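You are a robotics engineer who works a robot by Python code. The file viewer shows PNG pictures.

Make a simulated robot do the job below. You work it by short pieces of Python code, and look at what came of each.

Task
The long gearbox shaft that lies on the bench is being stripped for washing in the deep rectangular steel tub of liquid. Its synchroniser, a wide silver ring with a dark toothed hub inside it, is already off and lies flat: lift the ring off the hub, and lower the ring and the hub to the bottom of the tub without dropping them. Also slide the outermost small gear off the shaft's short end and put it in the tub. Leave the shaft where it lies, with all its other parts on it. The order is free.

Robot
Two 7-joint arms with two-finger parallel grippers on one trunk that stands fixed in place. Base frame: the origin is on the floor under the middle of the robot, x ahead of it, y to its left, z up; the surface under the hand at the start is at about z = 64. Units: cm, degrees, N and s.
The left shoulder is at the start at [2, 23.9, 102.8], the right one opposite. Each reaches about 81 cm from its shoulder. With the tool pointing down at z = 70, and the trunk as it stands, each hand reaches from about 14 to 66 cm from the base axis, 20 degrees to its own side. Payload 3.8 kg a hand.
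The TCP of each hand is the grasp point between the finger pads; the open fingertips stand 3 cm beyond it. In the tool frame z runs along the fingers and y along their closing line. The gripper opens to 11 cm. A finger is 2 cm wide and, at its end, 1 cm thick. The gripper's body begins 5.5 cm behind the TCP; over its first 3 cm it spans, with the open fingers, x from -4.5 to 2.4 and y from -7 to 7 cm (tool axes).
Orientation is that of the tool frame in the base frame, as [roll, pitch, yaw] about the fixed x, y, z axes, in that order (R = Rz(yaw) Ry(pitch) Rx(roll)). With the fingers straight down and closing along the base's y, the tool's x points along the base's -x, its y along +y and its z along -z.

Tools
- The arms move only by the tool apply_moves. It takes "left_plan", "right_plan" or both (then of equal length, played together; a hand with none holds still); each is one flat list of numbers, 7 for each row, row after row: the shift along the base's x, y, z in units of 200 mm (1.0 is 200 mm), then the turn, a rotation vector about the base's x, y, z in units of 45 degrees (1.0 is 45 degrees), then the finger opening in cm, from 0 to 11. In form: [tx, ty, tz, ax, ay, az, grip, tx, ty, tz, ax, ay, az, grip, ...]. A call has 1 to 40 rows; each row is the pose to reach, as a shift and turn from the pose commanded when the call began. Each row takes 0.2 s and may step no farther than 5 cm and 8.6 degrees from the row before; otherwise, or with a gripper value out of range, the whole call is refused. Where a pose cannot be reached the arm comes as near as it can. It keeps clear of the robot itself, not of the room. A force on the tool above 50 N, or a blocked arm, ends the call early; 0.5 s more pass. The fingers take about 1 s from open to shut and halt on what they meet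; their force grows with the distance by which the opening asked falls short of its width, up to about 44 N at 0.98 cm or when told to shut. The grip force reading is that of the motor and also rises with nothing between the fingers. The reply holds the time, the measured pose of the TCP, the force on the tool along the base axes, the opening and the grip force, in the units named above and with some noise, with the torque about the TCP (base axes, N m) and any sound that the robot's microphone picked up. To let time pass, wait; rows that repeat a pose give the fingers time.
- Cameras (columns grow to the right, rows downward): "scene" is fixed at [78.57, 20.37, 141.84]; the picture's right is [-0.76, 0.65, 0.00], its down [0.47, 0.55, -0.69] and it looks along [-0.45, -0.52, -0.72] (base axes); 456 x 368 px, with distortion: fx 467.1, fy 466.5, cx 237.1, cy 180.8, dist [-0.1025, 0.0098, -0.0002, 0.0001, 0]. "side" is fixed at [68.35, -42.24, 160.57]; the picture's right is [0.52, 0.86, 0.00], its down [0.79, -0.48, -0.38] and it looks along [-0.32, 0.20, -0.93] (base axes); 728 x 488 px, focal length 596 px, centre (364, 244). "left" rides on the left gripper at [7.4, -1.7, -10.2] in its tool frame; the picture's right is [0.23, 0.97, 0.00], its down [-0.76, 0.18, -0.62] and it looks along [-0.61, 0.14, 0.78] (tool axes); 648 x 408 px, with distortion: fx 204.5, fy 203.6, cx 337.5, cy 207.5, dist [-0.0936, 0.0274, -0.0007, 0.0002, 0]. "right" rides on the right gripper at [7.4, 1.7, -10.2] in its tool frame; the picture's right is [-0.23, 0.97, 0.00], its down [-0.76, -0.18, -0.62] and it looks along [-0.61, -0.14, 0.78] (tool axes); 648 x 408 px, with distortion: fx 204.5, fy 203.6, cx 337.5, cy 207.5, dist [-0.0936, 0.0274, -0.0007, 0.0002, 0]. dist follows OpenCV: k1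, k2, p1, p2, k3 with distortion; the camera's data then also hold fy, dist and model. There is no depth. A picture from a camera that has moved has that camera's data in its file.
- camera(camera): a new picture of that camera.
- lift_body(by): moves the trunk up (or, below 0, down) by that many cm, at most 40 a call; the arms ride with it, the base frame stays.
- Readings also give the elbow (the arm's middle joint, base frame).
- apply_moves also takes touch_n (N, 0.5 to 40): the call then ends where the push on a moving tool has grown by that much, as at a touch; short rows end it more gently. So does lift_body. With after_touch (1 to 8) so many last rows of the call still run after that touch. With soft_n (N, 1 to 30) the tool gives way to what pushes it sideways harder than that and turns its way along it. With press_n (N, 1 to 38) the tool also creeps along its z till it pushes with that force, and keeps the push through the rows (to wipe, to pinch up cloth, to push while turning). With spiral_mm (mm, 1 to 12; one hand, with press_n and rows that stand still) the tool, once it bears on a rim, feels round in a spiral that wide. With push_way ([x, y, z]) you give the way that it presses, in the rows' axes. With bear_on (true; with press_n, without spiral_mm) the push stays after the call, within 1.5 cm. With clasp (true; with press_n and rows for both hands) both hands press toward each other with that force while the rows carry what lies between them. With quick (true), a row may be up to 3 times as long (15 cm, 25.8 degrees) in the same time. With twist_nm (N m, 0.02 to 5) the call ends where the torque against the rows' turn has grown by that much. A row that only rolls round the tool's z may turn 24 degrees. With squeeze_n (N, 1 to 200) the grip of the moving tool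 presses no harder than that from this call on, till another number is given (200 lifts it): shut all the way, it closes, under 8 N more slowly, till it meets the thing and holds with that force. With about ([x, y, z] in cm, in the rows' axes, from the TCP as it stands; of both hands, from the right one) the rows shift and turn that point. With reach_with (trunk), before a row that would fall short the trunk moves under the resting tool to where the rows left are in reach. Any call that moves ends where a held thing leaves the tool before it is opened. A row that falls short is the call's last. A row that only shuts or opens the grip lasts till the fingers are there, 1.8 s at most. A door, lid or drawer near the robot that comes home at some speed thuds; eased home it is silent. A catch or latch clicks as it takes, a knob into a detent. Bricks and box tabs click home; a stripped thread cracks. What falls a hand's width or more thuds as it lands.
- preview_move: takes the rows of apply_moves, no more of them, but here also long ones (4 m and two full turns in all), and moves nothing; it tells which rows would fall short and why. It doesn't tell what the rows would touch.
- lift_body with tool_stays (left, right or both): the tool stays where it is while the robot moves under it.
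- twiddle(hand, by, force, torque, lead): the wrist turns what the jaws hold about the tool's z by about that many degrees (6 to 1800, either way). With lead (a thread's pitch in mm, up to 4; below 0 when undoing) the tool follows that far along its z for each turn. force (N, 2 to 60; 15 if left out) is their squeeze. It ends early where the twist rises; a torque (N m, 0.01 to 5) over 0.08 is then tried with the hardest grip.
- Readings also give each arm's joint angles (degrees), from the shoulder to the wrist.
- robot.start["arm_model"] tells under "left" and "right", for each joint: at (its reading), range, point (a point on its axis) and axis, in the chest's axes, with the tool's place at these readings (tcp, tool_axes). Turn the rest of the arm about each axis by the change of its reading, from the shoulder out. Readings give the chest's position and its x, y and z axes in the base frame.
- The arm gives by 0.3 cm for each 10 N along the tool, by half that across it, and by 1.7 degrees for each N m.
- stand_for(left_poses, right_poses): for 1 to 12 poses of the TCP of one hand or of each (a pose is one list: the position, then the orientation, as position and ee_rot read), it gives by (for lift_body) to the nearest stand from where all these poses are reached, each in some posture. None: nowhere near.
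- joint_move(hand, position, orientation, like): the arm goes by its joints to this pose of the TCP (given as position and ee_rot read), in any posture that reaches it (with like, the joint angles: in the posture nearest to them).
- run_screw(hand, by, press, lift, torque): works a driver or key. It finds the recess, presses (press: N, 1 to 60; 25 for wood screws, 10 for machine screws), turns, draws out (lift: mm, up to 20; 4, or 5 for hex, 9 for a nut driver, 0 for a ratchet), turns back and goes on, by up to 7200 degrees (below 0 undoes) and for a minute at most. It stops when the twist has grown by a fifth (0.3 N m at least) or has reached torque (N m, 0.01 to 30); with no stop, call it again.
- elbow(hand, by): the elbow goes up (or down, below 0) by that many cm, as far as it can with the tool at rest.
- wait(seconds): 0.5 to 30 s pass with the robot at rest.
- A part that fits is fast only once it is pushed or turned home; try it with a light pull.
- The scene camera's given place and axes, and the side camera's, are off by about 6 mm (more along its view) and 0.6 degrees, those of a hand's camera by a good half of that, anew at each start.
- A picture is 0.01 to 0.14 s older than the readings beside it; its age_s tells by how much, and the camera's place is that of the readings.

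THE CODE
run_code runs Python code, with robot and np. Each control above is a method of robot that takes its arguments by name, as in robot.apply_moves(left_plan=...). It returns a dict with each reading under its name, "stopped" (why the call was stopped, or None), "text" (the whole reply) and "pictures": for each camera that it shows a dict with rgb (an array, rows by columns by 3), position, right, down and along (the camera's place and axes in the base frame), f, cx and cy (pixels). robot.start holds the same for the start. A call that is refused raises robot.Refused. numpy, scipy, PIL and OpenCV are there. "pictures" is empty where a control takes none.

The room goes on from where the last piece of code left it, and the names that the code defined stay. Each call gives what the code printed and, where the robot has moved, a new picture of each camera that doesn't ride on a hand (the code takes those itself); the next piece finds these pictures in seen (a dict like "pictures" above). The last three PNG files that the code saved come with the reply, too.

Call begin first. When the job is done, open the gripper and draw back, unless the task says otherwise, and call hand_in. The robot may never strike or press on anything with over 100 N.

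Request:
begin()

```text
The code runs in /workdir/runs/start0.
time: 0.0
left_position: [28.58, -5.45, 98.34]
left_ee_rot: [-179.9, 0.0, 180.0]
left_ft_force: [0.5, 0.0, -0.2]
left_moment: [0.03, 0.0, 0.01]
left_width: 10.98
left_grasp_force: 0.0
left_joint angles: [90.5, -0.4, -63.8, 105.8, 98.2, -115.0, 108.1]
left_elbow: [34.28, 20.83, 104.48]
right_position: [32.35, -43.63, 95.85]
right_ee_rot: [-179.9, 0.0, -179.9]
right_ft_force: [0.1, 1.0, 0.4]
right_moment: [-0.02, -0.01, -0.01]
right_width: 11.02
right_grasp_force: 0.0
right_joint angles: [59.0, 82.5, -33.1, 115.5, 98.1, -115.2, 32.7]
right_elbow: [8.25, -55.45, 102.07]
trunk travel left (down, up): [-12.5, 44.5]
chest position: [0.03, 0.01, 102.79]
chest axes: [[1.0, 0.0002, 0.0], [-0.0002, 1.0, 0.0], [0.0, 0.0, 1.0]]
at 0 s; pictures: scene, side
```

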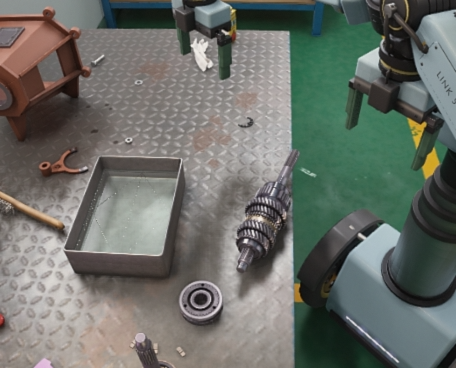

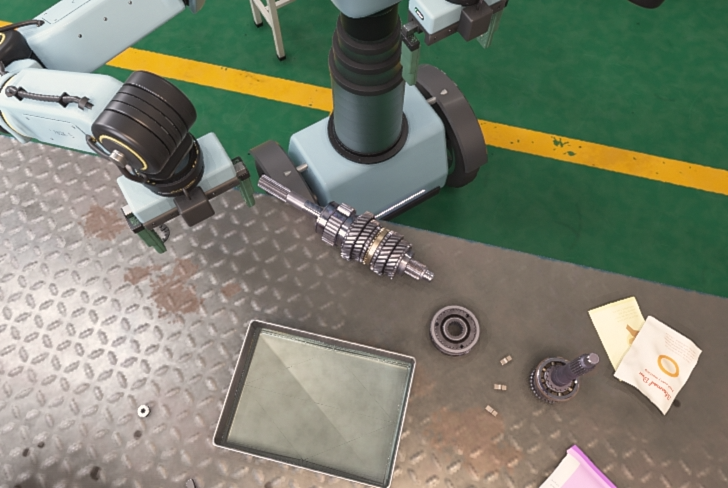

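```python
import numpy as np, cv2
from PIL import Image
print(robot.start.keys())
for k,v in robot.start['pictures'].items():
    print(k,{a:b for a,b in v.items() if a!='rgb'})
print(robot.start['arm_model'])
print(robot.start['text'])
s=robot.start['pictures']['side']['rgb']
Image.fromarray(s[150:400,230:530]).resize((1200,1000),Image.LANCZOS).save('a.png')
s=robot.start['pictures']['scene']['rgb']
Image.fromarray(s[130:340,50:320]).resize((1080,840),Image.LANCZOS).save('b.png')
r=robot.camera(camera='left')
print({a:b for a,b in r['pictures']['left'].items() if a!='rgb'})
r2=robot.camera(camera='right')
Image.fromarray(np.vstack([r['pictures']['left']['rgb'],r2['pictures']['right']['rgb']])).save('c.png')
```

```text
dict_keys(['stopped', 'text', 'time', 'left_position', 'left_ee_rot', 'left_ft_force', 'left_moment', 'left_width', 'left_grasp_force', 'left_joint angles', 'left_elbow', 'right_position', 'right_ee_rot', 'right_ft_force', 'right_moment', 'right_width', 'right_grasp_force', 'right_joint angles', 'right_elbow', 'trunk travel left (down, up)', 'chest position', 'chest axes', 'pictures', 'arm_model'])
scene {'position': array([ 78.57,  20.37, 141.84]), 'right': array([-0.7563,  0.6542,  0.    ]), 'down': array([ 0.4733,  0.5472, -0.6904]), 'along': array([-0.4517, -0.5221, -0.7234]), 'f': 467.1, 'cx': 237.1, 'cy': 180.8, 'fy': 466.5, 'dist': array([-1.025e-01,  9.800e-03, -2.000e-04,  1.000e-04,  0.000e+00]), 'model': 'radial', 'age_s': 0.085}
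right {'position': array([ 24.94, -41.97, 106.07]), 'right': array([ 0.2249,  0.9744, -0.001 ]), 'down': array([ 0.7612, -0.175 ,  0.6244]), 'along': array([ 0.6083, -0.1411, -0.7811]), 'f': 204.5, 'cx': 337.5, 'cy': 207.5, 'fy': 203.6, 'dist': array([-0.0936,  0.0274, -0.0007,  0.0002,  0.    ]), 'model': 'radial', 'age_s': 0.103}
left {'position': array([ 21.19,  -6.97, 108.62]), 'right': array([-0.2276,  0.9738,  0.0018]), 'down': array([0.7611, 0.1767, 0.6242]), 'along': array([ 0.6075,  0.1434, -0.7813]), 'f': 204.5, 'cx': 337.5, 'cy': 207.5, 'fy': 203.6, 'dist': array([-0.0936,  0.0274, -0.0007,  0.0002,  0.    ]), 'model': 'radial', 'age_s': 0.089}
side {'position': array([ 68.35, -42.24, 160.57]), 'right': array([0.5179, 0.8554, 0.    ]), 'down': array([ 0.792 , -0.4796, -0.3778]), 'along': array([-0.3231,  0.1957, -0.9259]), 'f': 595.9, 'cx': 364.0, 'cy': 244.0, 'age_s': 0.1}
{'left': {'at': [90.49, -0.37, -63.79, 105.77, 98.16, -115.02, 108.08], 'range': [[-66.0, 170.0], [-23.0, 147.0], [-147.0, 147.0], [2.0, 144.0], [-164.0, 164.0], [-115.0, 115.0], [-172.0, 172.0]], 'point': [[2.0, 16.98, 0.0], [2.0, 23.88, 0.0], [11.67, 23.82, 0.08], [34.21, 21.02, 1.58], [34.37, 12.07, 5.98], [28.68, -5.36, 14.54], [28.68, -5.36, 9.04]], 'axis': [[0.0, -1.0, 0.0], [-0.0085, 0.0, 1.0], [-0.9999, 0.0065, -0.0085], [0.0048, -0.4416, -0.8972], [0.281, 0.8616, -0.4227], [-0.9506, 0.3103, 0.0004], [0.0003, -0.0005, 1.0]], 'slides': [False, False, False, False, False, False, False], 'tcp': [28.68, -5.36, -4.46], 'tool_axes': [[-1.0, 0.0, 0.0003], [0.0, 1.0, 0.0005], [-0.0003, 0.0005, -1.0]]}, 'right': {'at': [58.96, 82.53, -33.11, 115.47, 98.09, -115.16, 32.7], 'range': [[-66.0, 170.0], [-23.0, 147.0], [-147.0, 147.0], [2.0, 144.0], [-164.0, 164.0], [-115.0, 115.0], [-172.0, 172.0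]], 'point': [[2.0, -16.98, 0.0], [2.0, -23.88, 0.0], [3.08, -33.47, -0.65], [8.24, -55.64, -0.86], [16.93, -53.52, 3.56], [32.33, -43.6, 12.15], [32.33, -43.6, 6.65]], 'axis': [[0.0, -1.0, 0.0], [-0.5157, 0.0, -0.8568], [0.1114, -0.9915, -0.067], [-0.4298, -0.1089, 0.8963], [0.7611, 0.4905, 0.4245], [0.5415, -0.8407, 0.0006], [-0.0003, -0.0009, -1.0]], 'slides': [False, False, False, False, False, False, False], 'tcp': [32.32, -43.62, -6.85], 'tool_axes': [[-1.0, -0.0015, 0.0003], [-0.0015, 1.0, -0.0009], [-0.0003, -0.0009, -1.0]]}}
time: 0.0
left_position: [28.58, -5.45, 98.34]
left_ee_rot: [-179.9, 0.0, 180.0]
left_ft_force: [0.5, 0.0, -0.2]
left_moment: [0.03, 0.0, 0.01]
left_width: 10.98
left_grasp_force: 0.0
left_joint angles: [90.5, -0.4, -63.8, 105.8, 98.2, -115.0, 108.1]
left_elbow: [34.28, 20.83, 104.48]
right_position: [32.35, -43.63, 95.85]
right_ee_rot: [-179.9, 0.0, -179.9]
right_ft_force: [0.1, 1.0, 0.4]
right_moment: [-0.02, -0.01, -0.01]
right_width: 11.02
right_grasp_force: 0.0
right_joint angles: [59.0, 82.5, -33.1, 115.5, 98.1, -115.2, 32.7]
right_elbow: [8.25, -55.45, 102.07]
trunk travel left (down, up): [-12.5, 44.5]
chest position: [0.03, 0.01, 102.79]
chest axes: [[1.0, 0.0002, 0.0], [-0.0002, 1.0, 0.0], [0.0, 0.0, 1.0]]
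{'position': array([ 21.19,  -6.97, 108.62]), 'right': array([-0.2276,  0.9738,  0.0018]), 'down': array([0.7611, 0.1767, 0.6242]), 'along': array([ 0.6075,  0.1434, -0.7813]), 'f': 204.5, 'cx': 337.5, 'cy': 207.5, 'fy': 203.6, 'dist': array([-0.0936,  0.0274, -0.0007,  0.0002,  0.    ]), 'model': 'radial', 'age_s': 0.089}
at 0 s; pictures: a.png, b.png, c.png
```

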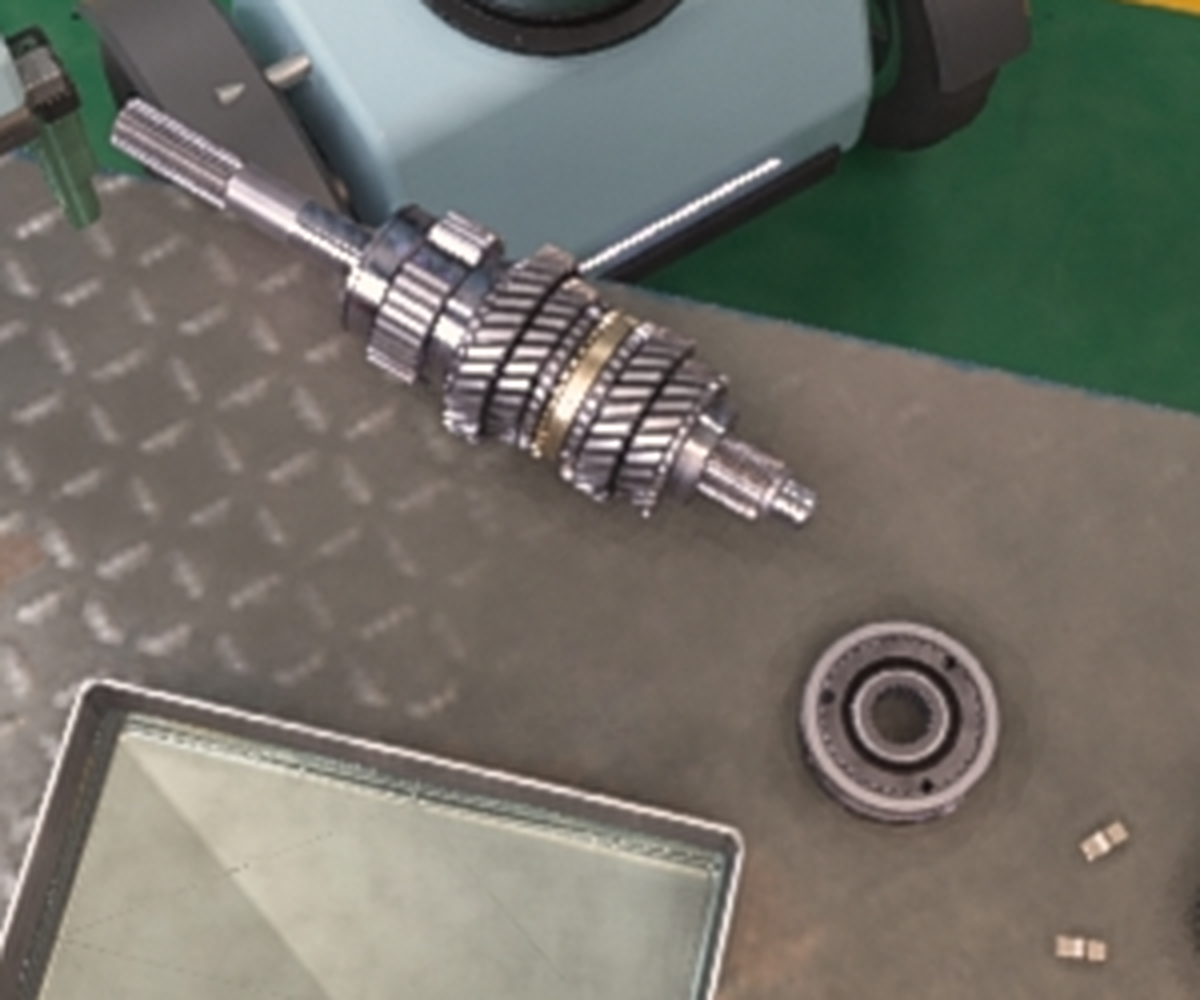

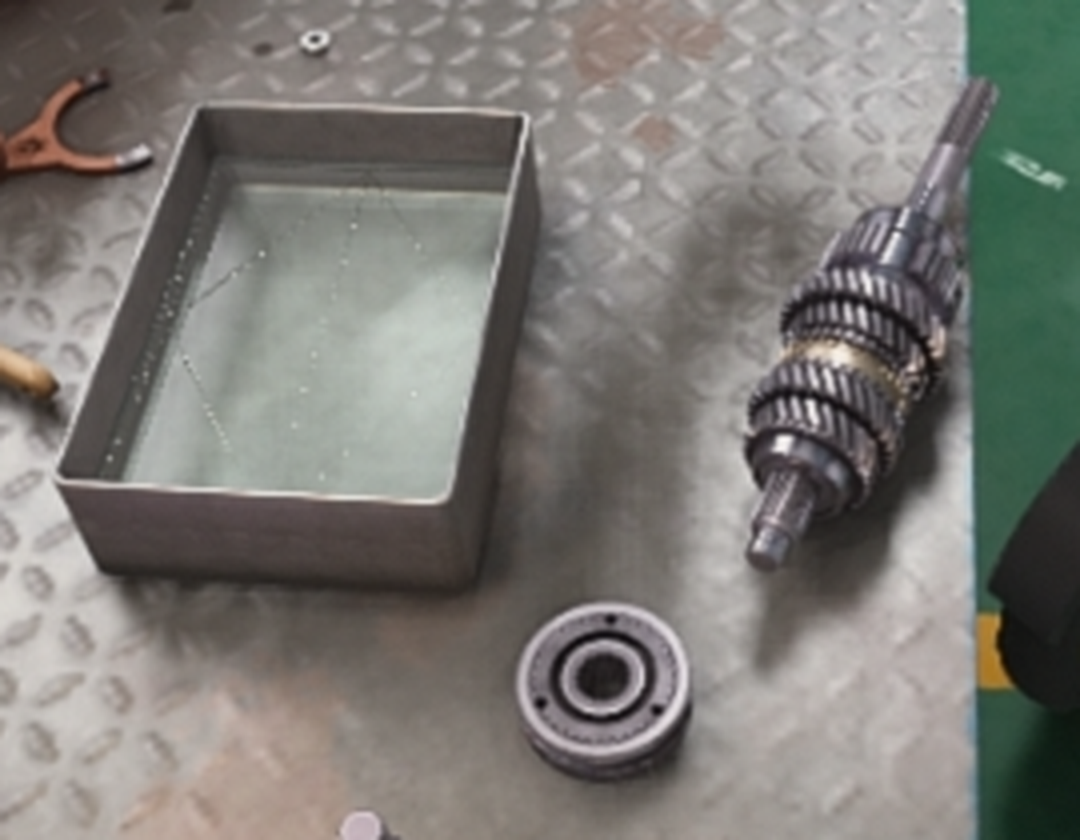

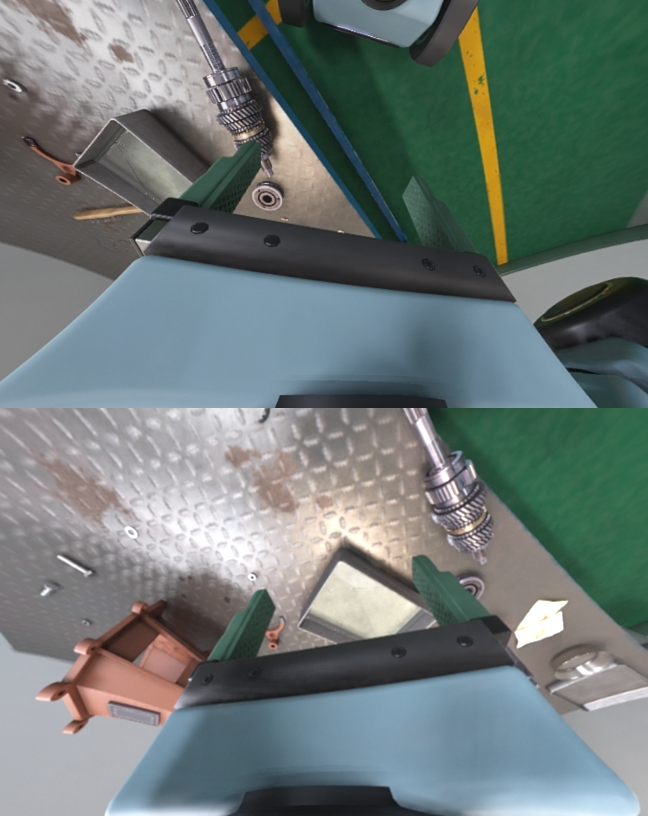

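```python
from scipy.spatial.transform import Rotation as Rot
def Kd(p):
    K=np.array([[p['f'],0,p['cx']],[0,p.get('fy',p['f']),p['cy']],[0,0,1.]])
    return K,np.array(p.get('dist',np.zeros(5)),float)
def Rm(p): return np.array([p['right'],p['down'],p['along']],float)
def ray(p,u,v):
    K,d=Kd(p)
    x=cv2.undistortPointsIter(np.array([[[u,v]]],float),K,d,None,None,(cv2.TERM_CRITERIA_COUNT|cv2.TERM_CRITERIA_EPS,100,1e-9))[0,0]
    w=Rm(p).T@np.array([x[0],x[1],1]); return np.array(p['position'],float),w/np.linalg.norm(w)
def atz(p,u,v,z):
    o,w=ray(p,u,v); return o+w*(z-o[2])/w[2]
def proj(p,X):
    K,d=Kd(p); X=np.atleast_2d(np.array(X,float))
    c=(X-np.array(p['position']))@Rm(p).T
    return cv2.projectPoints(c.reshape(-1,1,3),np.zeros(3),np.zeros(3),K,d)[0][:,0]
def tri(*obs):
    A=np.zeros((3,3));b=np.zeros(3);rs=[]
    for p,u,v in obs:
        o,w=ray(p,u,v);M=np.eye(3)-np.outer(w,w);A+=M;b+=M@o;rs.append((o,M))
    X=np.linalg.solve(A,b); return X.round(2),[round(float(np.linalg.norm(M@(X-o))),2) for o,M in rs]
P0=robot.start['pictures']; sd=P0['side']; sc=P0['scene']
def A(u,v): return (sd,230+(u+.5)/4-.5,150+(v+.5)/4-.5)
def B(u,v): return (sc,50+(u+.5)/4-.5,130+(v+.5)/4-.5)
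print('ring top',tri(A(900,716),B(603,680)))
print('short end',tri(A(808,505),B(766,552)))
print('long end',tri(A(122,122),B(985,85)))
print('tub c1',tri(A(92,682),B(528,114)))
print('tub c2',tri(A(742,832),B(448,502)))
print('tub c3',tri((sd,214,445),B(196,106)))
print('tub c4',tri((sd,388,488),B(56,480)))
print('nut',tri((sd,143,410),B(315,41)))
```

```text
ring top (array([ 55.36, -16.92,  64.37]), [0.04, 0.04])
short end (array([ 46.35, -15.87,  67.3 ]), [0.12, 0.12])
long end (array([ 15.47, -31.8 ,  67.2 ]), [0.3, 0.3])
tub c1 (array([ 38.76, -44.58,  70.33]), [0.07, 0.07])
tub c2 (array([ 56.79, -26.14,  70.1 ]), [0.01, 0.01])
tub c3 (array([ 52.33, -57.84,  69.97]), [0.01, 0.01])
tub c4 (array([ 70.25, -39.41,  69.87]), [0.05, 0.05])
nut (array([ 40.41, -66.6 ,  62.23]), [0.14, 0.14])
at 0 s; pictures: none, as the robot has not moved
```

```python
state=dict(robot.start)
def upd(r):
    for k,v in r.items():
        if k not in('pictures',): state[k]=v
    return r
def pose(h): return np.array(state[h+'_position'],float),Rot.from_euler('xyz',state[h+'_ee_rot'],degrees=True)
def Rdown(yaw,pitch=0,roll=0):
    # yaw 0: tool x = -base x. pitch>0: fingers tip forward (along yaw heading)
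    return Rot.from_euler('z',yaw,degrees=True)*Rot.from_euler('y',-pitch,degrees=True)*Rot.from_euler('x',roll,degrees=True)*Rot.from_euler('xyz',[180,0,180],degrees=True)
grip={'left':11.,'right':11.}
cmd={h:pose(h) for h in('left','right')}
def rows(h,p,R=None,g=None,step=3.,astep=6.,hold=0,n=None):
    p0,R0=cmd[h]; R=R0 if R is None else R
    d=np.array(p,float)-p0; rv=(R*R0.inv()).as_rotvec(degrees=True)
    if n is None: n=max(1,int(np.ceil(max(np.linalg.norm(d)/step,np.linalg.norm(rv)/astep))))
    g=grip[h] if g is None else g
    out=[]
    for i in list(range(1,n+1))+[n]*hold:
        t=i/n; out+=list(d*t/20)+list(rv*t/45)+[g]
    return [float(x) for x in out],R,g
def rep(r,h):
    print(h,'pos',r[h+'_position'],'rot',r[h+'_ee_rot'],'F',r[h+'_ft_force'],'M',r[h+'_moment'],'w',r[h+'_width'],'gf',r[h+'_grasp_force'],'stopped:',r['stopped'])
    ex=[l for l in r['text'].split('\n') if not l.startswith(('left_','right_','time','trunk','chest'))]
    if ex: print('   ',ex)
def move(h,p,R=None,g=None,step=3.,astep=6.,hold=0,n=None,quiet=False,**kw):
    pl,R,g=rows(h,p,R,g,step,astep,hold,n)
    r=upd(robot.apply_moves(**{h+'_plan':pl},**kw))
    grip[h]=g
    pm,Rm_=pose(h)
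    if r['stopped'] or np.linalg.norm(pm-np.array(p))>1.0: cmd[h]=(pm,Rm_)
    else: cmd[h]=(np.array(p,float),R)
    if not quiet: rep(r,h)
    return r
def prev(h,p,R=None):
    pl,R,g=rows(h,p,R,None,5,8)
    r=robot.preview_move(**{h+'_plan':pl}); print(r['text']); return r
def cam(c): return robot.camera(camera=c)['pictures'][c]
def save(p,name,box=None,s=2,rot=False):
    im=p['rgb'] if isinstance(p,dict) else p
    if box: im=im[box[1]:box[3],box[0]:box[2]]
    I=Image.fromarray(np.ascontiguousarray(im)).resize((im.shape[1]*s,im.shape[0]*s),Image.BICUBIC)
    I.save(name)
prev('right',[46,-24,84],Rdown(27))
r=move('right',[46,-24,84],Rdown(27),hold=1)
print(r['text'])
p1=cam('right'); save(p1,'a.png')
```

```text
every row is in reach
right pos [46.01, -23.84, 84.05] rot [-179.9, 0.0, -153.0] F [0.6, -1.0, -0.4] M [-0.02, 0.02, 0.0] w 11.02 gf 0.0 stopped: None
    ["right joints allow a turn about the tool's z of: [150.0, -190.0]"]
time: 2.5
left_position: [28.6, -5.43, 98.34]
left_ee_rot: [-179.9, 0.0, 180.0]
left_ft_force: [0.3, -0.4, -0.5]
left_moment: [0.0, 0.01, -0.02]
left_width: 10.98
left_grasp_force: 0.1
left_joint angles: [90.7, -0.4, -63.6, 105.6, 98.3, -115.2, 108.1]
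left_elbow: [34.28, 20.83, 104.48]
right_position: [46.01, -23.84, 84.05]
right_ee_rot: [-179.9, 0.0, -153.0]
right_ft_force: [0.6, -1.0, -0.4]
right_moment: [-0.02, 0.02, 0.0]
right_width: 11.02
right_grasp_force: 0.0
right_joint angles: [75.4, 46.3, -69.4, 101.3, 81.9, -101.6, 25.3]
right_elbow: [25.87, -45.35, 97.46]
right joints allow a turn about the tool's z of: [150.0, -190.0]
trunk travel left (down, up): [-12.5, 44.5]
chest position: [0.1, 0.02, 102.69]
chest axes: [[1.0, 0.0001, -0.0002], [-0.0001, 1.0, -0.0001], [0.0002, 0.0001, 1.0]]
at 2 s; pictures: scene, side, a.png
```

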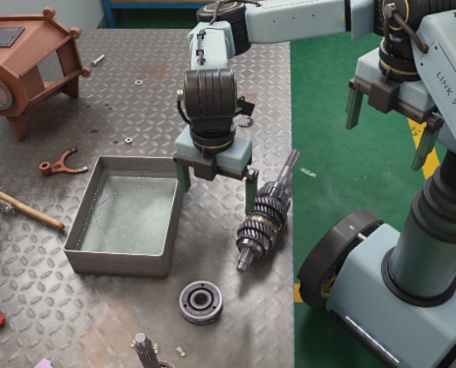

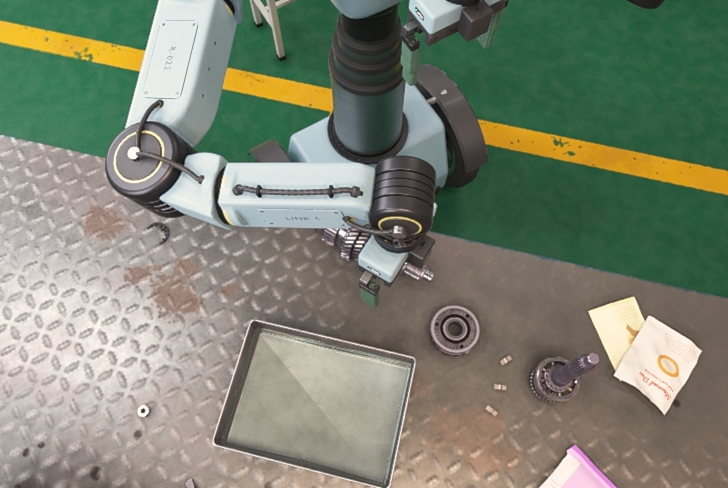

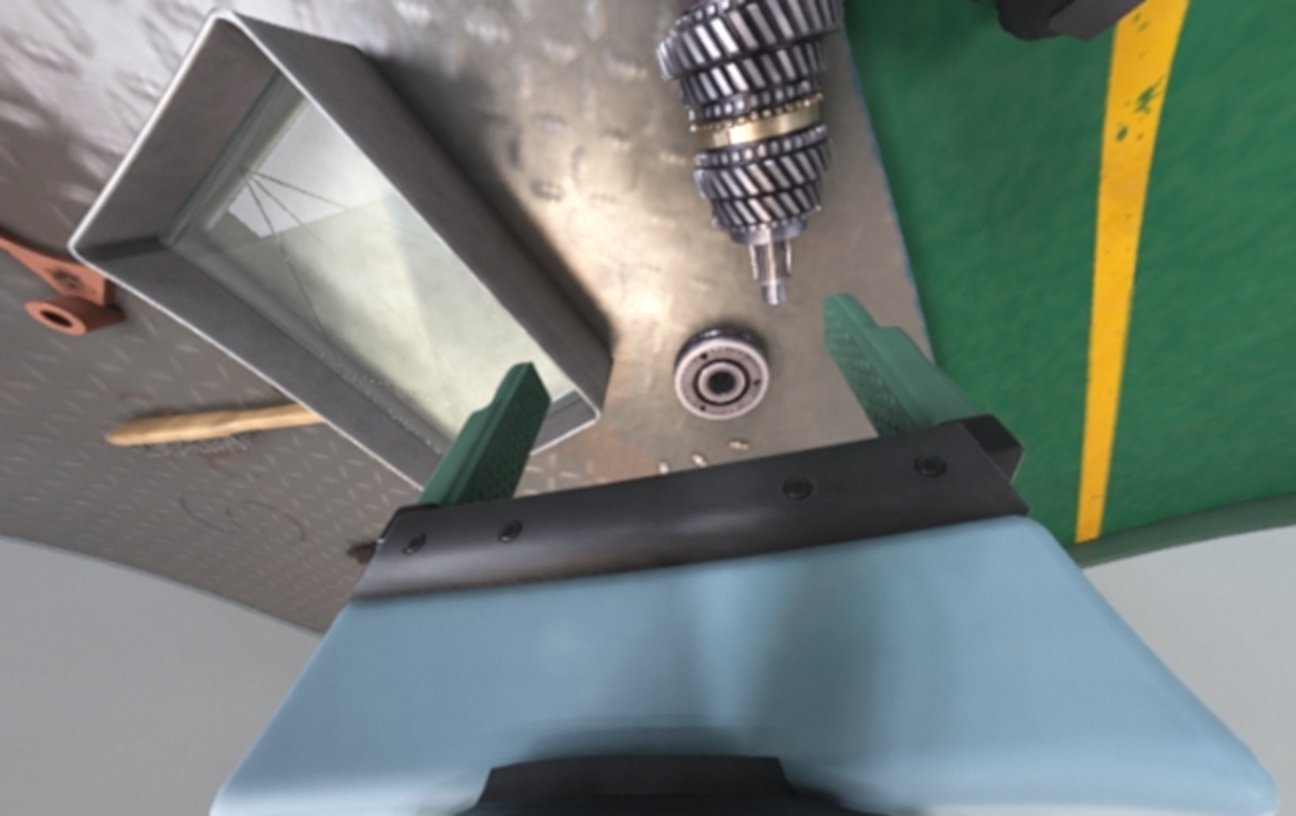

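```python
move('right',[47,-17,77],Rdown(27),hold=2)
p2=cam('right'); save(p2,'a.png',(200,0,500,260),4)
move('right',[55,-17,74],Rdown(27),hold=2)
p3=cam('right'); save(p3,'b.png',(200,0,500,260),4)
move('right',[47,-21,77],Rdown(27),hold=2)
p4=cam('right'); save(p4,'c.png',(200,0,500,260),4)
```

```text
right pos [46.82, -16.98, 77.24] rot [-179.8, 0.0, -153.0] F [0.5, 0.3, -0.2] M [0.0, -0.01, -0.01] w 11.02 gf 0.1 stopped: None
    ["right joints allow a turn about the tool's z of: [150.0, -200.0]"]
right pos [55.0, -16.96, 74.15] rot [-179.9, 0.0, -153.0] F [-0.7, -0.1, -0.1] M [-0.02, -0.03, -0.02] w 11.02 gf 0.0 stopped: None
    ["right joints allow a turn about the tool's z of: [160.0, -190.0]"]
right pos [46.88, -20.95, 77.15] rot [-180.0, 0.1, -153.1] F [-0.1, 0.3, 0.0] M [0.01, 0.0, -0.03] w 11.02 gf 0.0 stopped: None
    ["right joints allow a turn about the tool's z of: [150.0, -200.0]"]
at 6 s; pictures: scene, side, a.png, b.png, c.png
```

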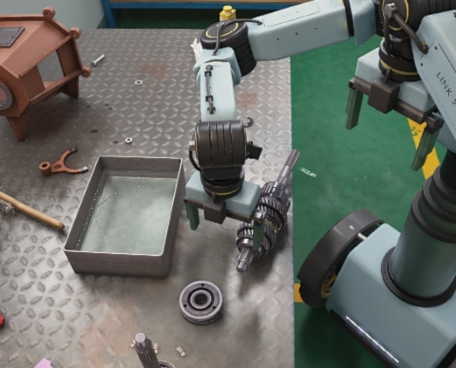

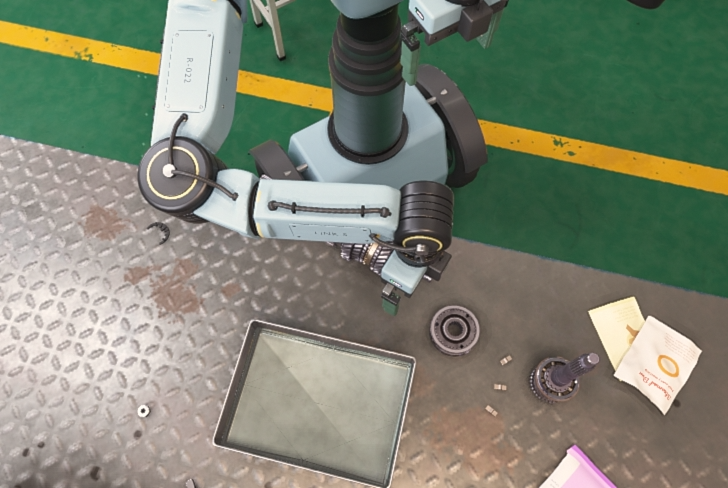

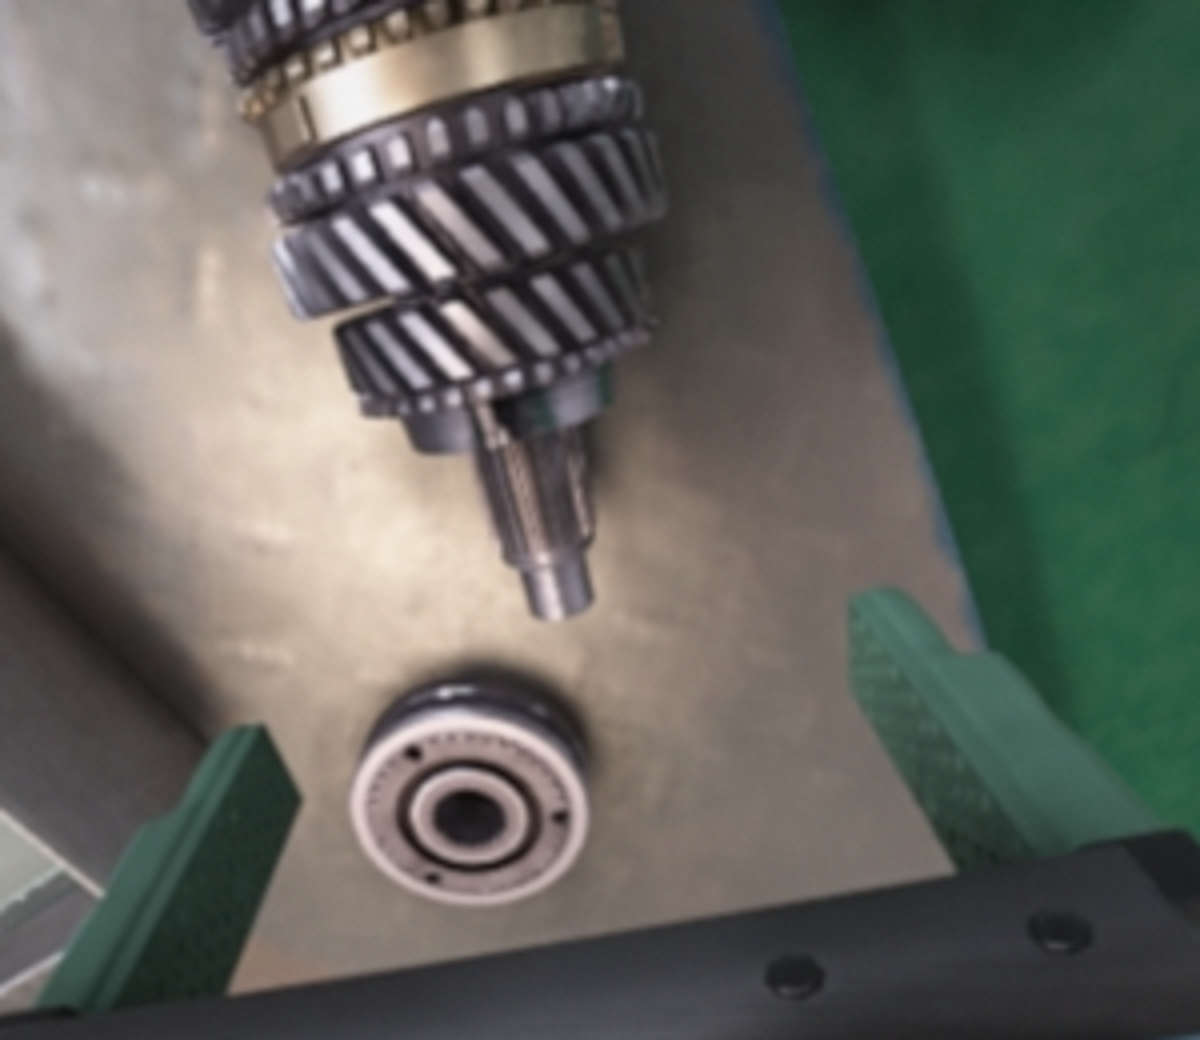

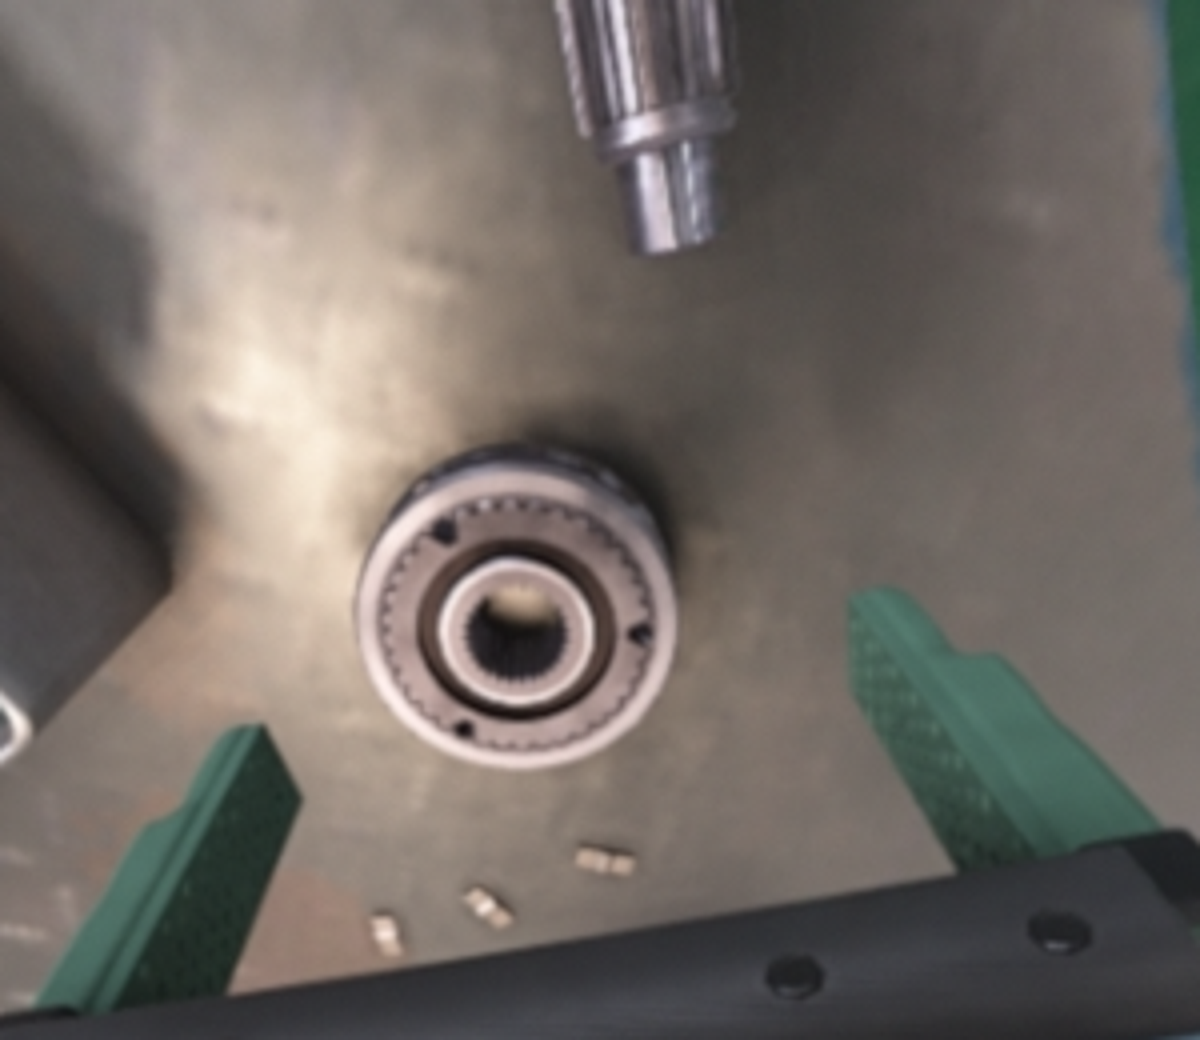

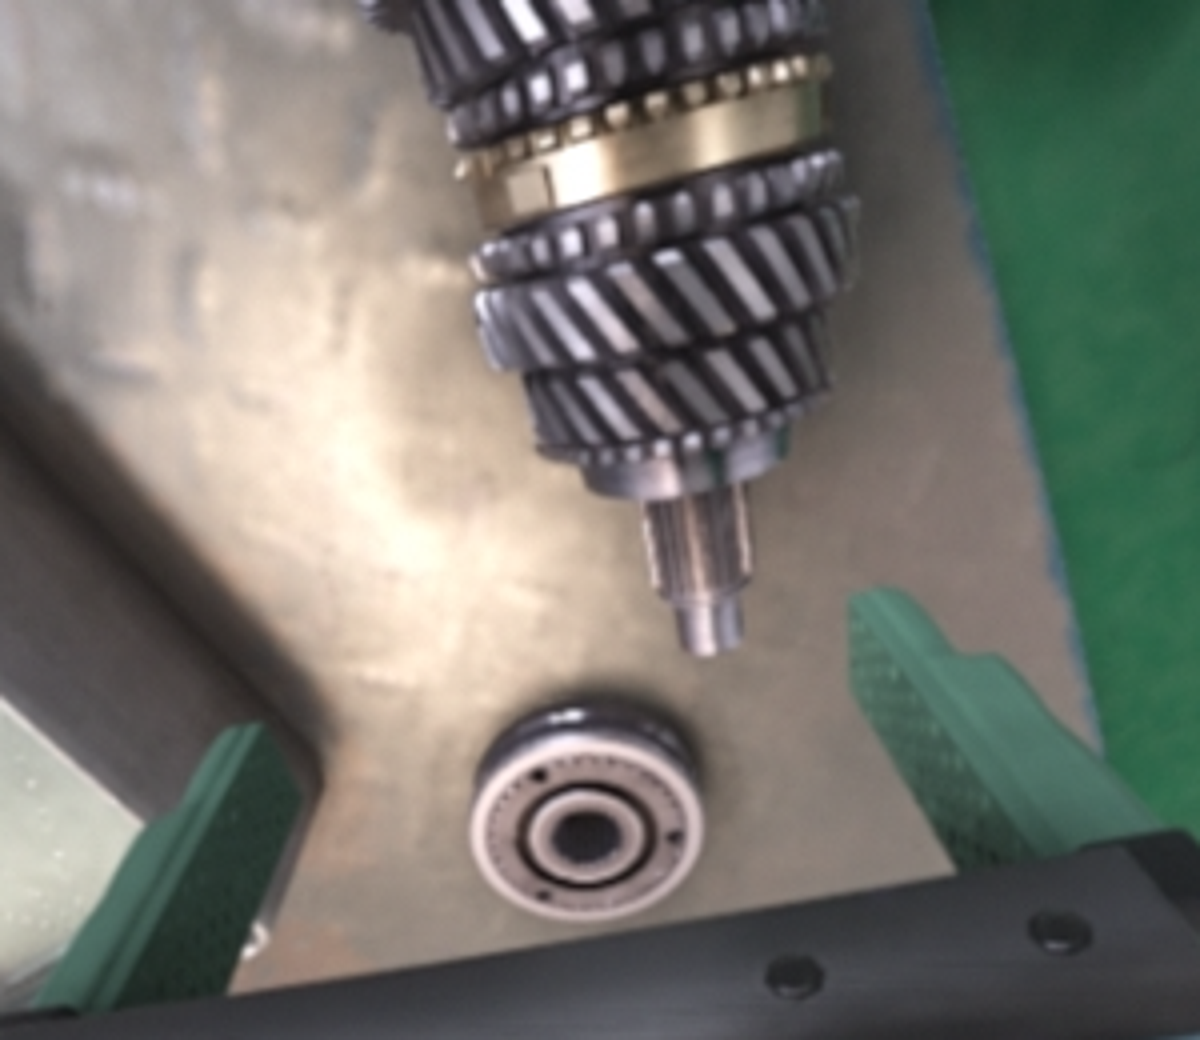

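```python
def C(p,u,v,x0=200,y0=0,s=4): return (p,x0+(u+.5)/s-.5,y0+(v+.5)/s-.5)
h1=tri(C(p2,413,752),C(p3,444,532),C(p4,540,776));h2=tri(C(p2,560,817),C(p3,640,634),C(p4,675,836));h3=tri(C(p2,432,878),C(p3,463,730),C(p4,544,896))
print(h1,h2,h3,(h1[0]+h2[0]+h3[0])/3)
print('centre',tri(C(p2,470,817),C(p3,517,632),C(p4,587,836),C(p1,721,382,0,0,2)))
print('end',tri(C(p2,562,610),C(p3,676,243),C(p4,714,648),C(p1,776,299,0,0,2)))
for z in(64,64.5,65,65.5,66):
    a=atz(*C(p3,357,615),z);b=atz(*C(p3,677,615),z);print(z,a,b,np.linalg.norm(a-b))
# fingertips in tool frame
pp,RR=pose('right')
for uv in[(262,724),(301,798),(851,600),(851,680)]:
    o,w=ray(*C(p4,*uv)); ot=RR.inv().apply(o-pp);wt=RR.inv().apply(w)
    print(uv, ot+wt*(3-ot[2])/wt[2], ot+wt*(np.sign(uv[0]-500)*5.51-ot[1])/wt[1])
```

```text
(array([ 54.  , -19.75,  65.88]), [0.12, 0.07, 0.08]) (array([ 55.37, -14.71,  65.83]), [0.1, 0.08, 0.07]) (array([ 59.06, -18.4 ,  65.89]), [0.1, 0.06, 0.08]) [ 56.14333333 -17.62        65.86666667]
centre (array([ 55.97, -17.61,  66.  ]), [0.09, 0.05, 0.09, 0.05])
end (array([ 47.43, -16.7 ,  68.17]), [0.09, 0.06, 0.04, 0.09])
64 [ 57.41717561 -21.66898831  64.        ] [ 55.40507477 -13.43035724  64.        ] 8.4807777707753
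64.5 [ 57.17571327 -21.59905732  64.5       ] [ 55.21300126 -13.56265088  64.5       ] 8.272609440613904
65 [ 56.93425094 -21.52912634  65.        ] [ 55.02092775 -13.69494452  65.        ] 8.064441110452508
65.5 [ 56.6927886  -21.45919535  65.5       ] [ 54.82885424 -13.82723815  65.5       ] 7.856272780291111
66 [ 56.45132626 -21.38926437  66.        ] [ 54.63678073 -13.95953179  66.        ] 7.648104450129715
(262, 724) [ 1.05251172 -5.39123628  3.        ] [ 0.94498631 -5.51        3.21857124]
(301, 798) [-0.71973878 -5.37704077  3.        ] [-0.87372504 -5.51        3.24518832]
(851, 600) [1.07021193 5.34923636 3.        ] [0.78990468 5.51       3.57137045]
(851, 680) [-0.48307615  5.32809323  3.        ] [-0.87964821  5.51        3.65026742]
at 6 s; pictures: none, as the robot has not moved
```

```python
move('right',[56,-17.6,77],Rdown(27),hold=0)
move('right',[56,-17.6,77],Rdown(-55),astep=8,hold=3)
p5=cam('right')
move('right',[56,-17.6,77],Rdown(110),astep=8,hold=3)
p6=cam('right')
move('right',[53,-17.6,77],Rdown(175),astep=8,hold=3)
p7=cam('right')
for p,n in((p5,'a'),(p6,'b'),(p7,'c')): save(p,n+'.png',(200,0,500,260),4)
```

```text
right pos [55.94, -17.63, 77.15] rot [-180.0, 0.1, -153.0] F [-0.3, -0.4, -0.5] M [0.03, -0.03, 0.0] w 11.02 gf 0.1 stopped: None
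    ["right joints allow a turn about the tool's z of: [160.0, -180.0]"]
right pos [56.01, -17.65, 77.0] rot [-179.9, 0.0, 124.9] F [-0.6, -0.6, -0.2] M [0.0, 0.01, 0.0] w 11.02 gf 0.1 stopped: None
    ["right joints allow a turn about the tool's z of: [80.0, -270.0]"]
right pos [55.98, -17.61, 77.09] rot [179.9, 0.1, -69.9] F [0.5, -0.6, 0.9] M [0.04, 0.05, 0.0] w 11.02 gf 0.0 stopped: None
    ["right joints allow a turn about the tool's z of: [260.0, -100.0]"]
right pos [53.02, -17.5, 77.19] rot [-180.0, -0.3, -4.9] F [0.5, 0.7, 0.1] M [-0.02, -0.03, 0.03] w 11.02 gf 0.2 stopped: None
    ["right joints allow a turn about the tool's z of: [310.0, -40.0]"]
at 18 s; pictures: scene, side, a.png, b.png, c.png
```

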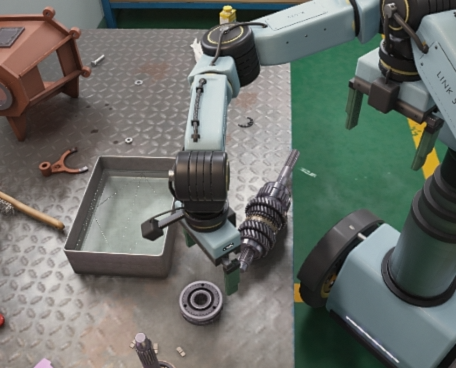

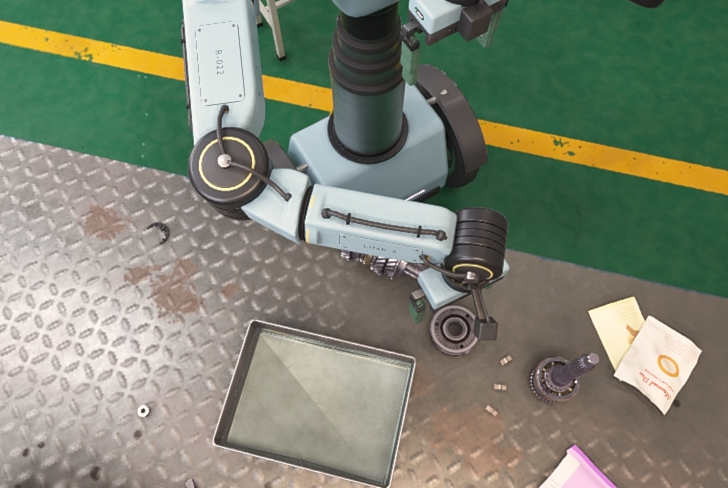

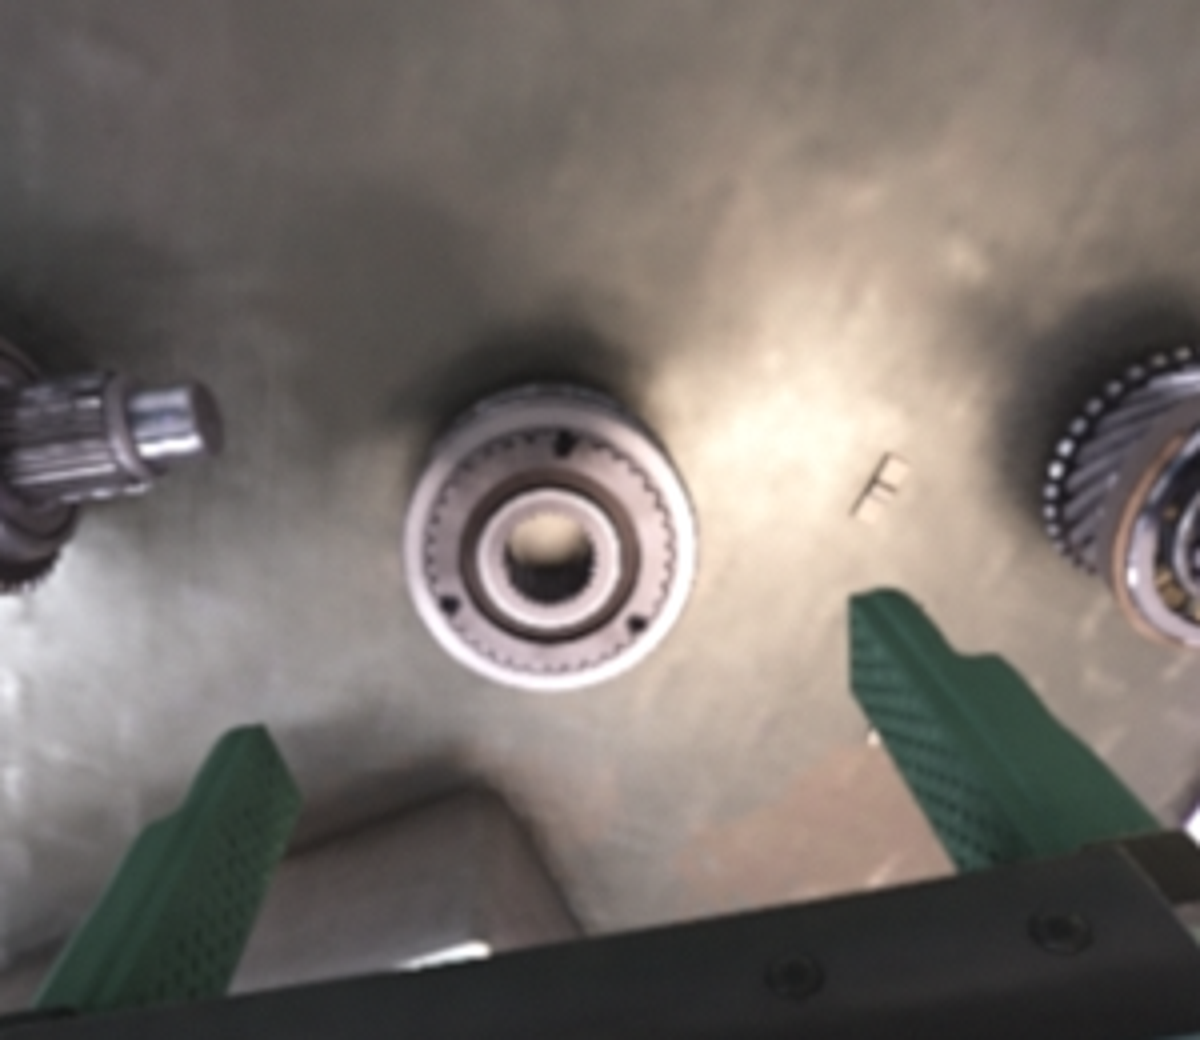

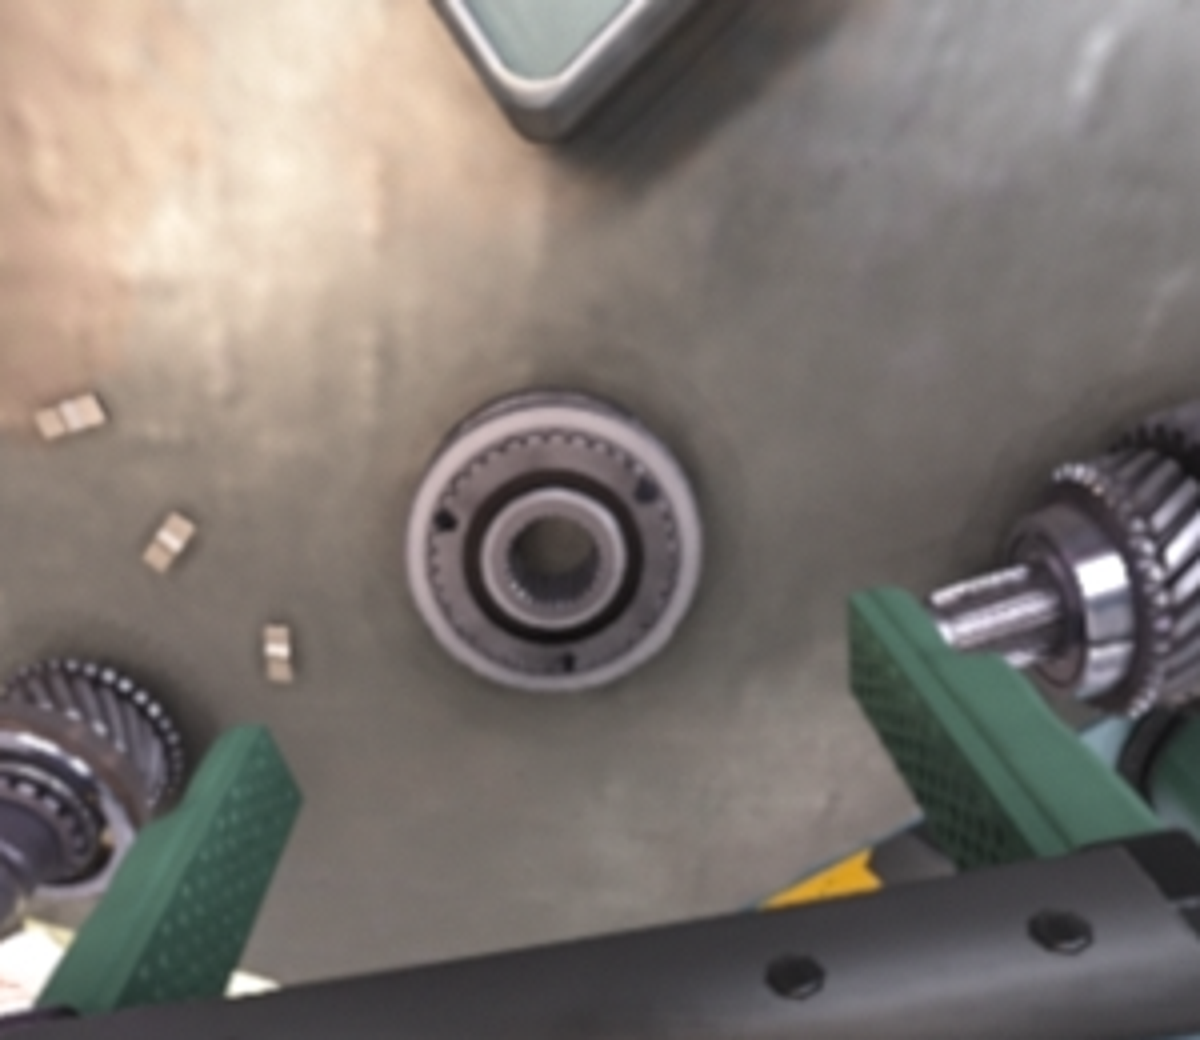

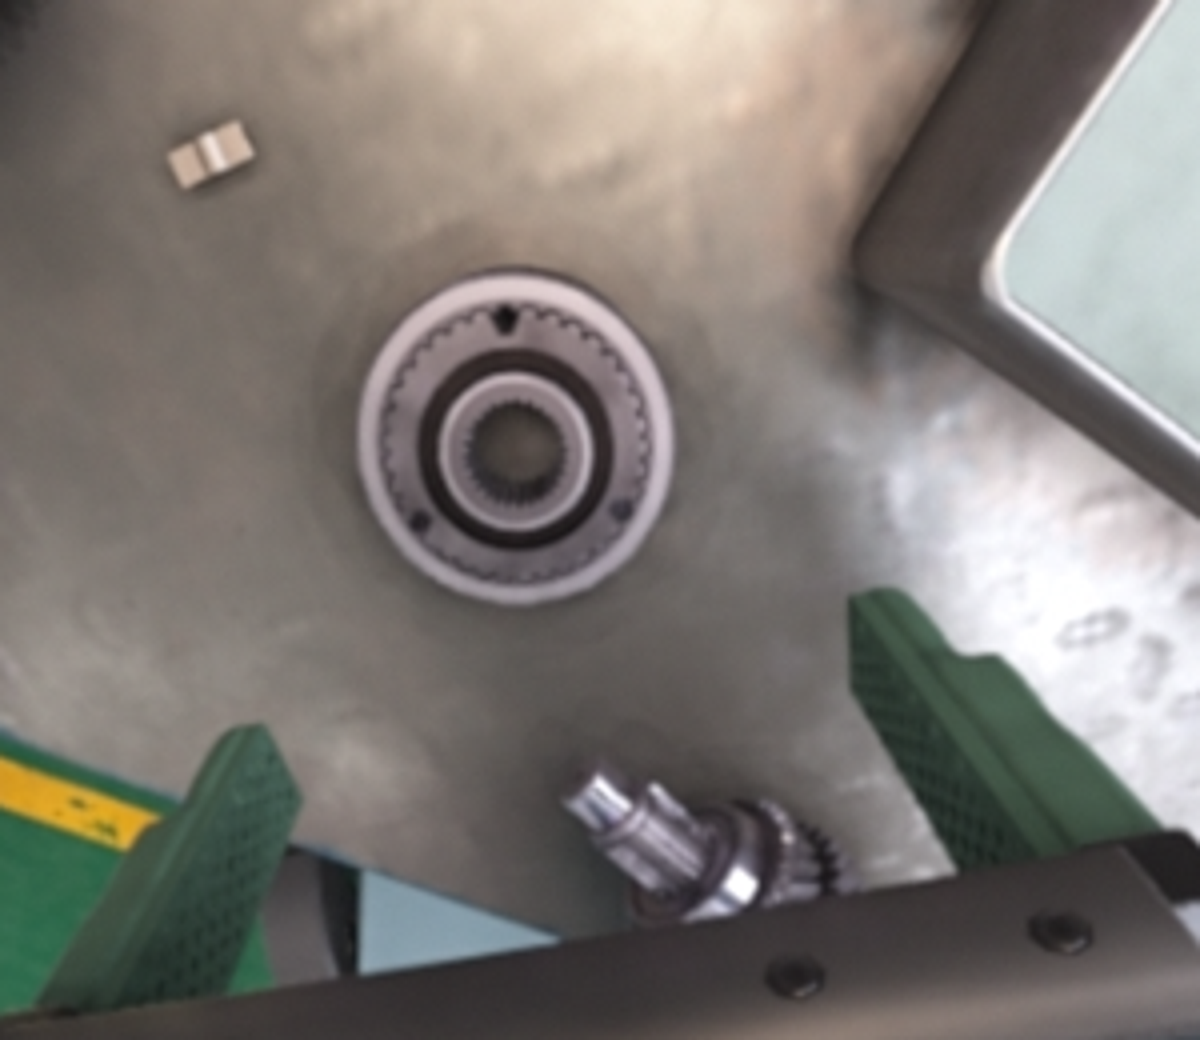

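```python
from scipy.optimize import least_squares
obs={'h1':[C(p2,413,752),C(p3,444,532),C(p4,540,776),C(p5,450,604),C(p6,646,489),C(p7,622,511)],
'h2':[C(p2,560,817),C(p3,640,634),C(p4,675,836),C(p5,565,443),C(p6,568,662),C(p7,420,522)],
'h3':[C(p2,432,878),C(p3,463,730),C(p4,544,896),C(p5,637,624),C(p6,446,521),C(p7,506,318)],
'c':[C(p2,470,817),C(p3,517,632),C(p4,587,836),C(p1,721,382,0,0,2),C(p5,549,558),C(p6,554,558),C(p7,517,451)],
'k1':[C(p3,605,861),C(p5,881,487),C(p6,278,654),C(p7,212,154),C(p1,739,444,0,0,2)],
'k2':[C(p3,488,907),C(p6,169,542),C(p1,699,459,0,0,2)],
'k3':[C(p3,387,933),C(p6,70,416)],
'end':[C(p2,562,610),C(p3,676,243),C(p4,714,648),C(p1,776,299,0,0,2),C(p5,205,420),C(p7,584,783)],
'tub':[C(p6,535,96),C(p7,992,277),C(p1,598,416,0,0,2)]}
def fix(p,x):
    q=dict(p);M=Rm(p)
    q['position']=np.array(p['position'])+M.T@x[:3]
    M2=Rot.from_rotvec(x[3:6],degrees=True).as_matrix()@M
    q['right'],q['down'],q['along']=M2;return q
names=list(obs)
X0=np.concatenate([np.zeros(6)]+[tri(*obs[n])[0] for n in names])
def res(x):
    o=[]
    for i,n in enumerate(names):
        for p,u,v in obs[n]: o+=list((proj(fix(p,x),x[6+3*i:9+3*i])[0]-[u,v])/0.6)
    return np.array(o+list(x[:3]/0.3)+list(x[3:6]/0.35))
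s=least_squares(res,X0); xc=s.x[:6]; print(xc.round(2),np.sqrt(np.mean(s.fun**2)))
cov=np.linalg.inv(s.jac.T@s.jac); print(np.sqrt(np.diag(cov))[:9].round(2))
for i,n in enumerate(names): print(n,s.x[6+3*i:9+3*i].round(2))
q=fix(p4,xc)
pp=np.array([46.88,-20.95,77.15]);RR=Rot.from_euler('xyz',[-180,0.1,-153.1],degrees=True)
for uv in[(262,724),(301,798),(851,600),(851,680)]:
    o,w=ray(*C(q,*uv)); ot=RR.inv().apply(o-pp);wt=RR.inv().apply(w)
    print(uv, ot+wt*(3-ot[2])/wt[2])
```

```text
[-0.01 -0.18 -0.11  0.11 -0.1   0.15] 0.7549310888775458
[0.06 0.19 0.24 0.17 0.14 0.17 0.03 0.03 0.32]
h1 [ 53.75 -19.77  66.02]
h2 [ 55.06 -14.75  66.03]
h3 [ 58.75 -18.41  66.06]
c [ 55.86 -17.64  65.86]
k1 [ 63.96 -12.89  63.8 ]
k2 [ 67.04 -16.19  63.84]
k3 [ 69.31 -19.47  63.79]
end [ 47.28 -16.74  68.1 ]
tub [ 57.37 -26.78  71.48]
(262, 724) [ 1.22262975 -5.33960834  3.        ]
(301, 798) [-0.550211   -5.32157174  3.        ]
(851, 600) [1.27841354 5.38989813 3.        ]
(851, 680) [-0.27444949  5.37449981  3.        ]
at 18 s; pictures: none, as the robot has not moved
```

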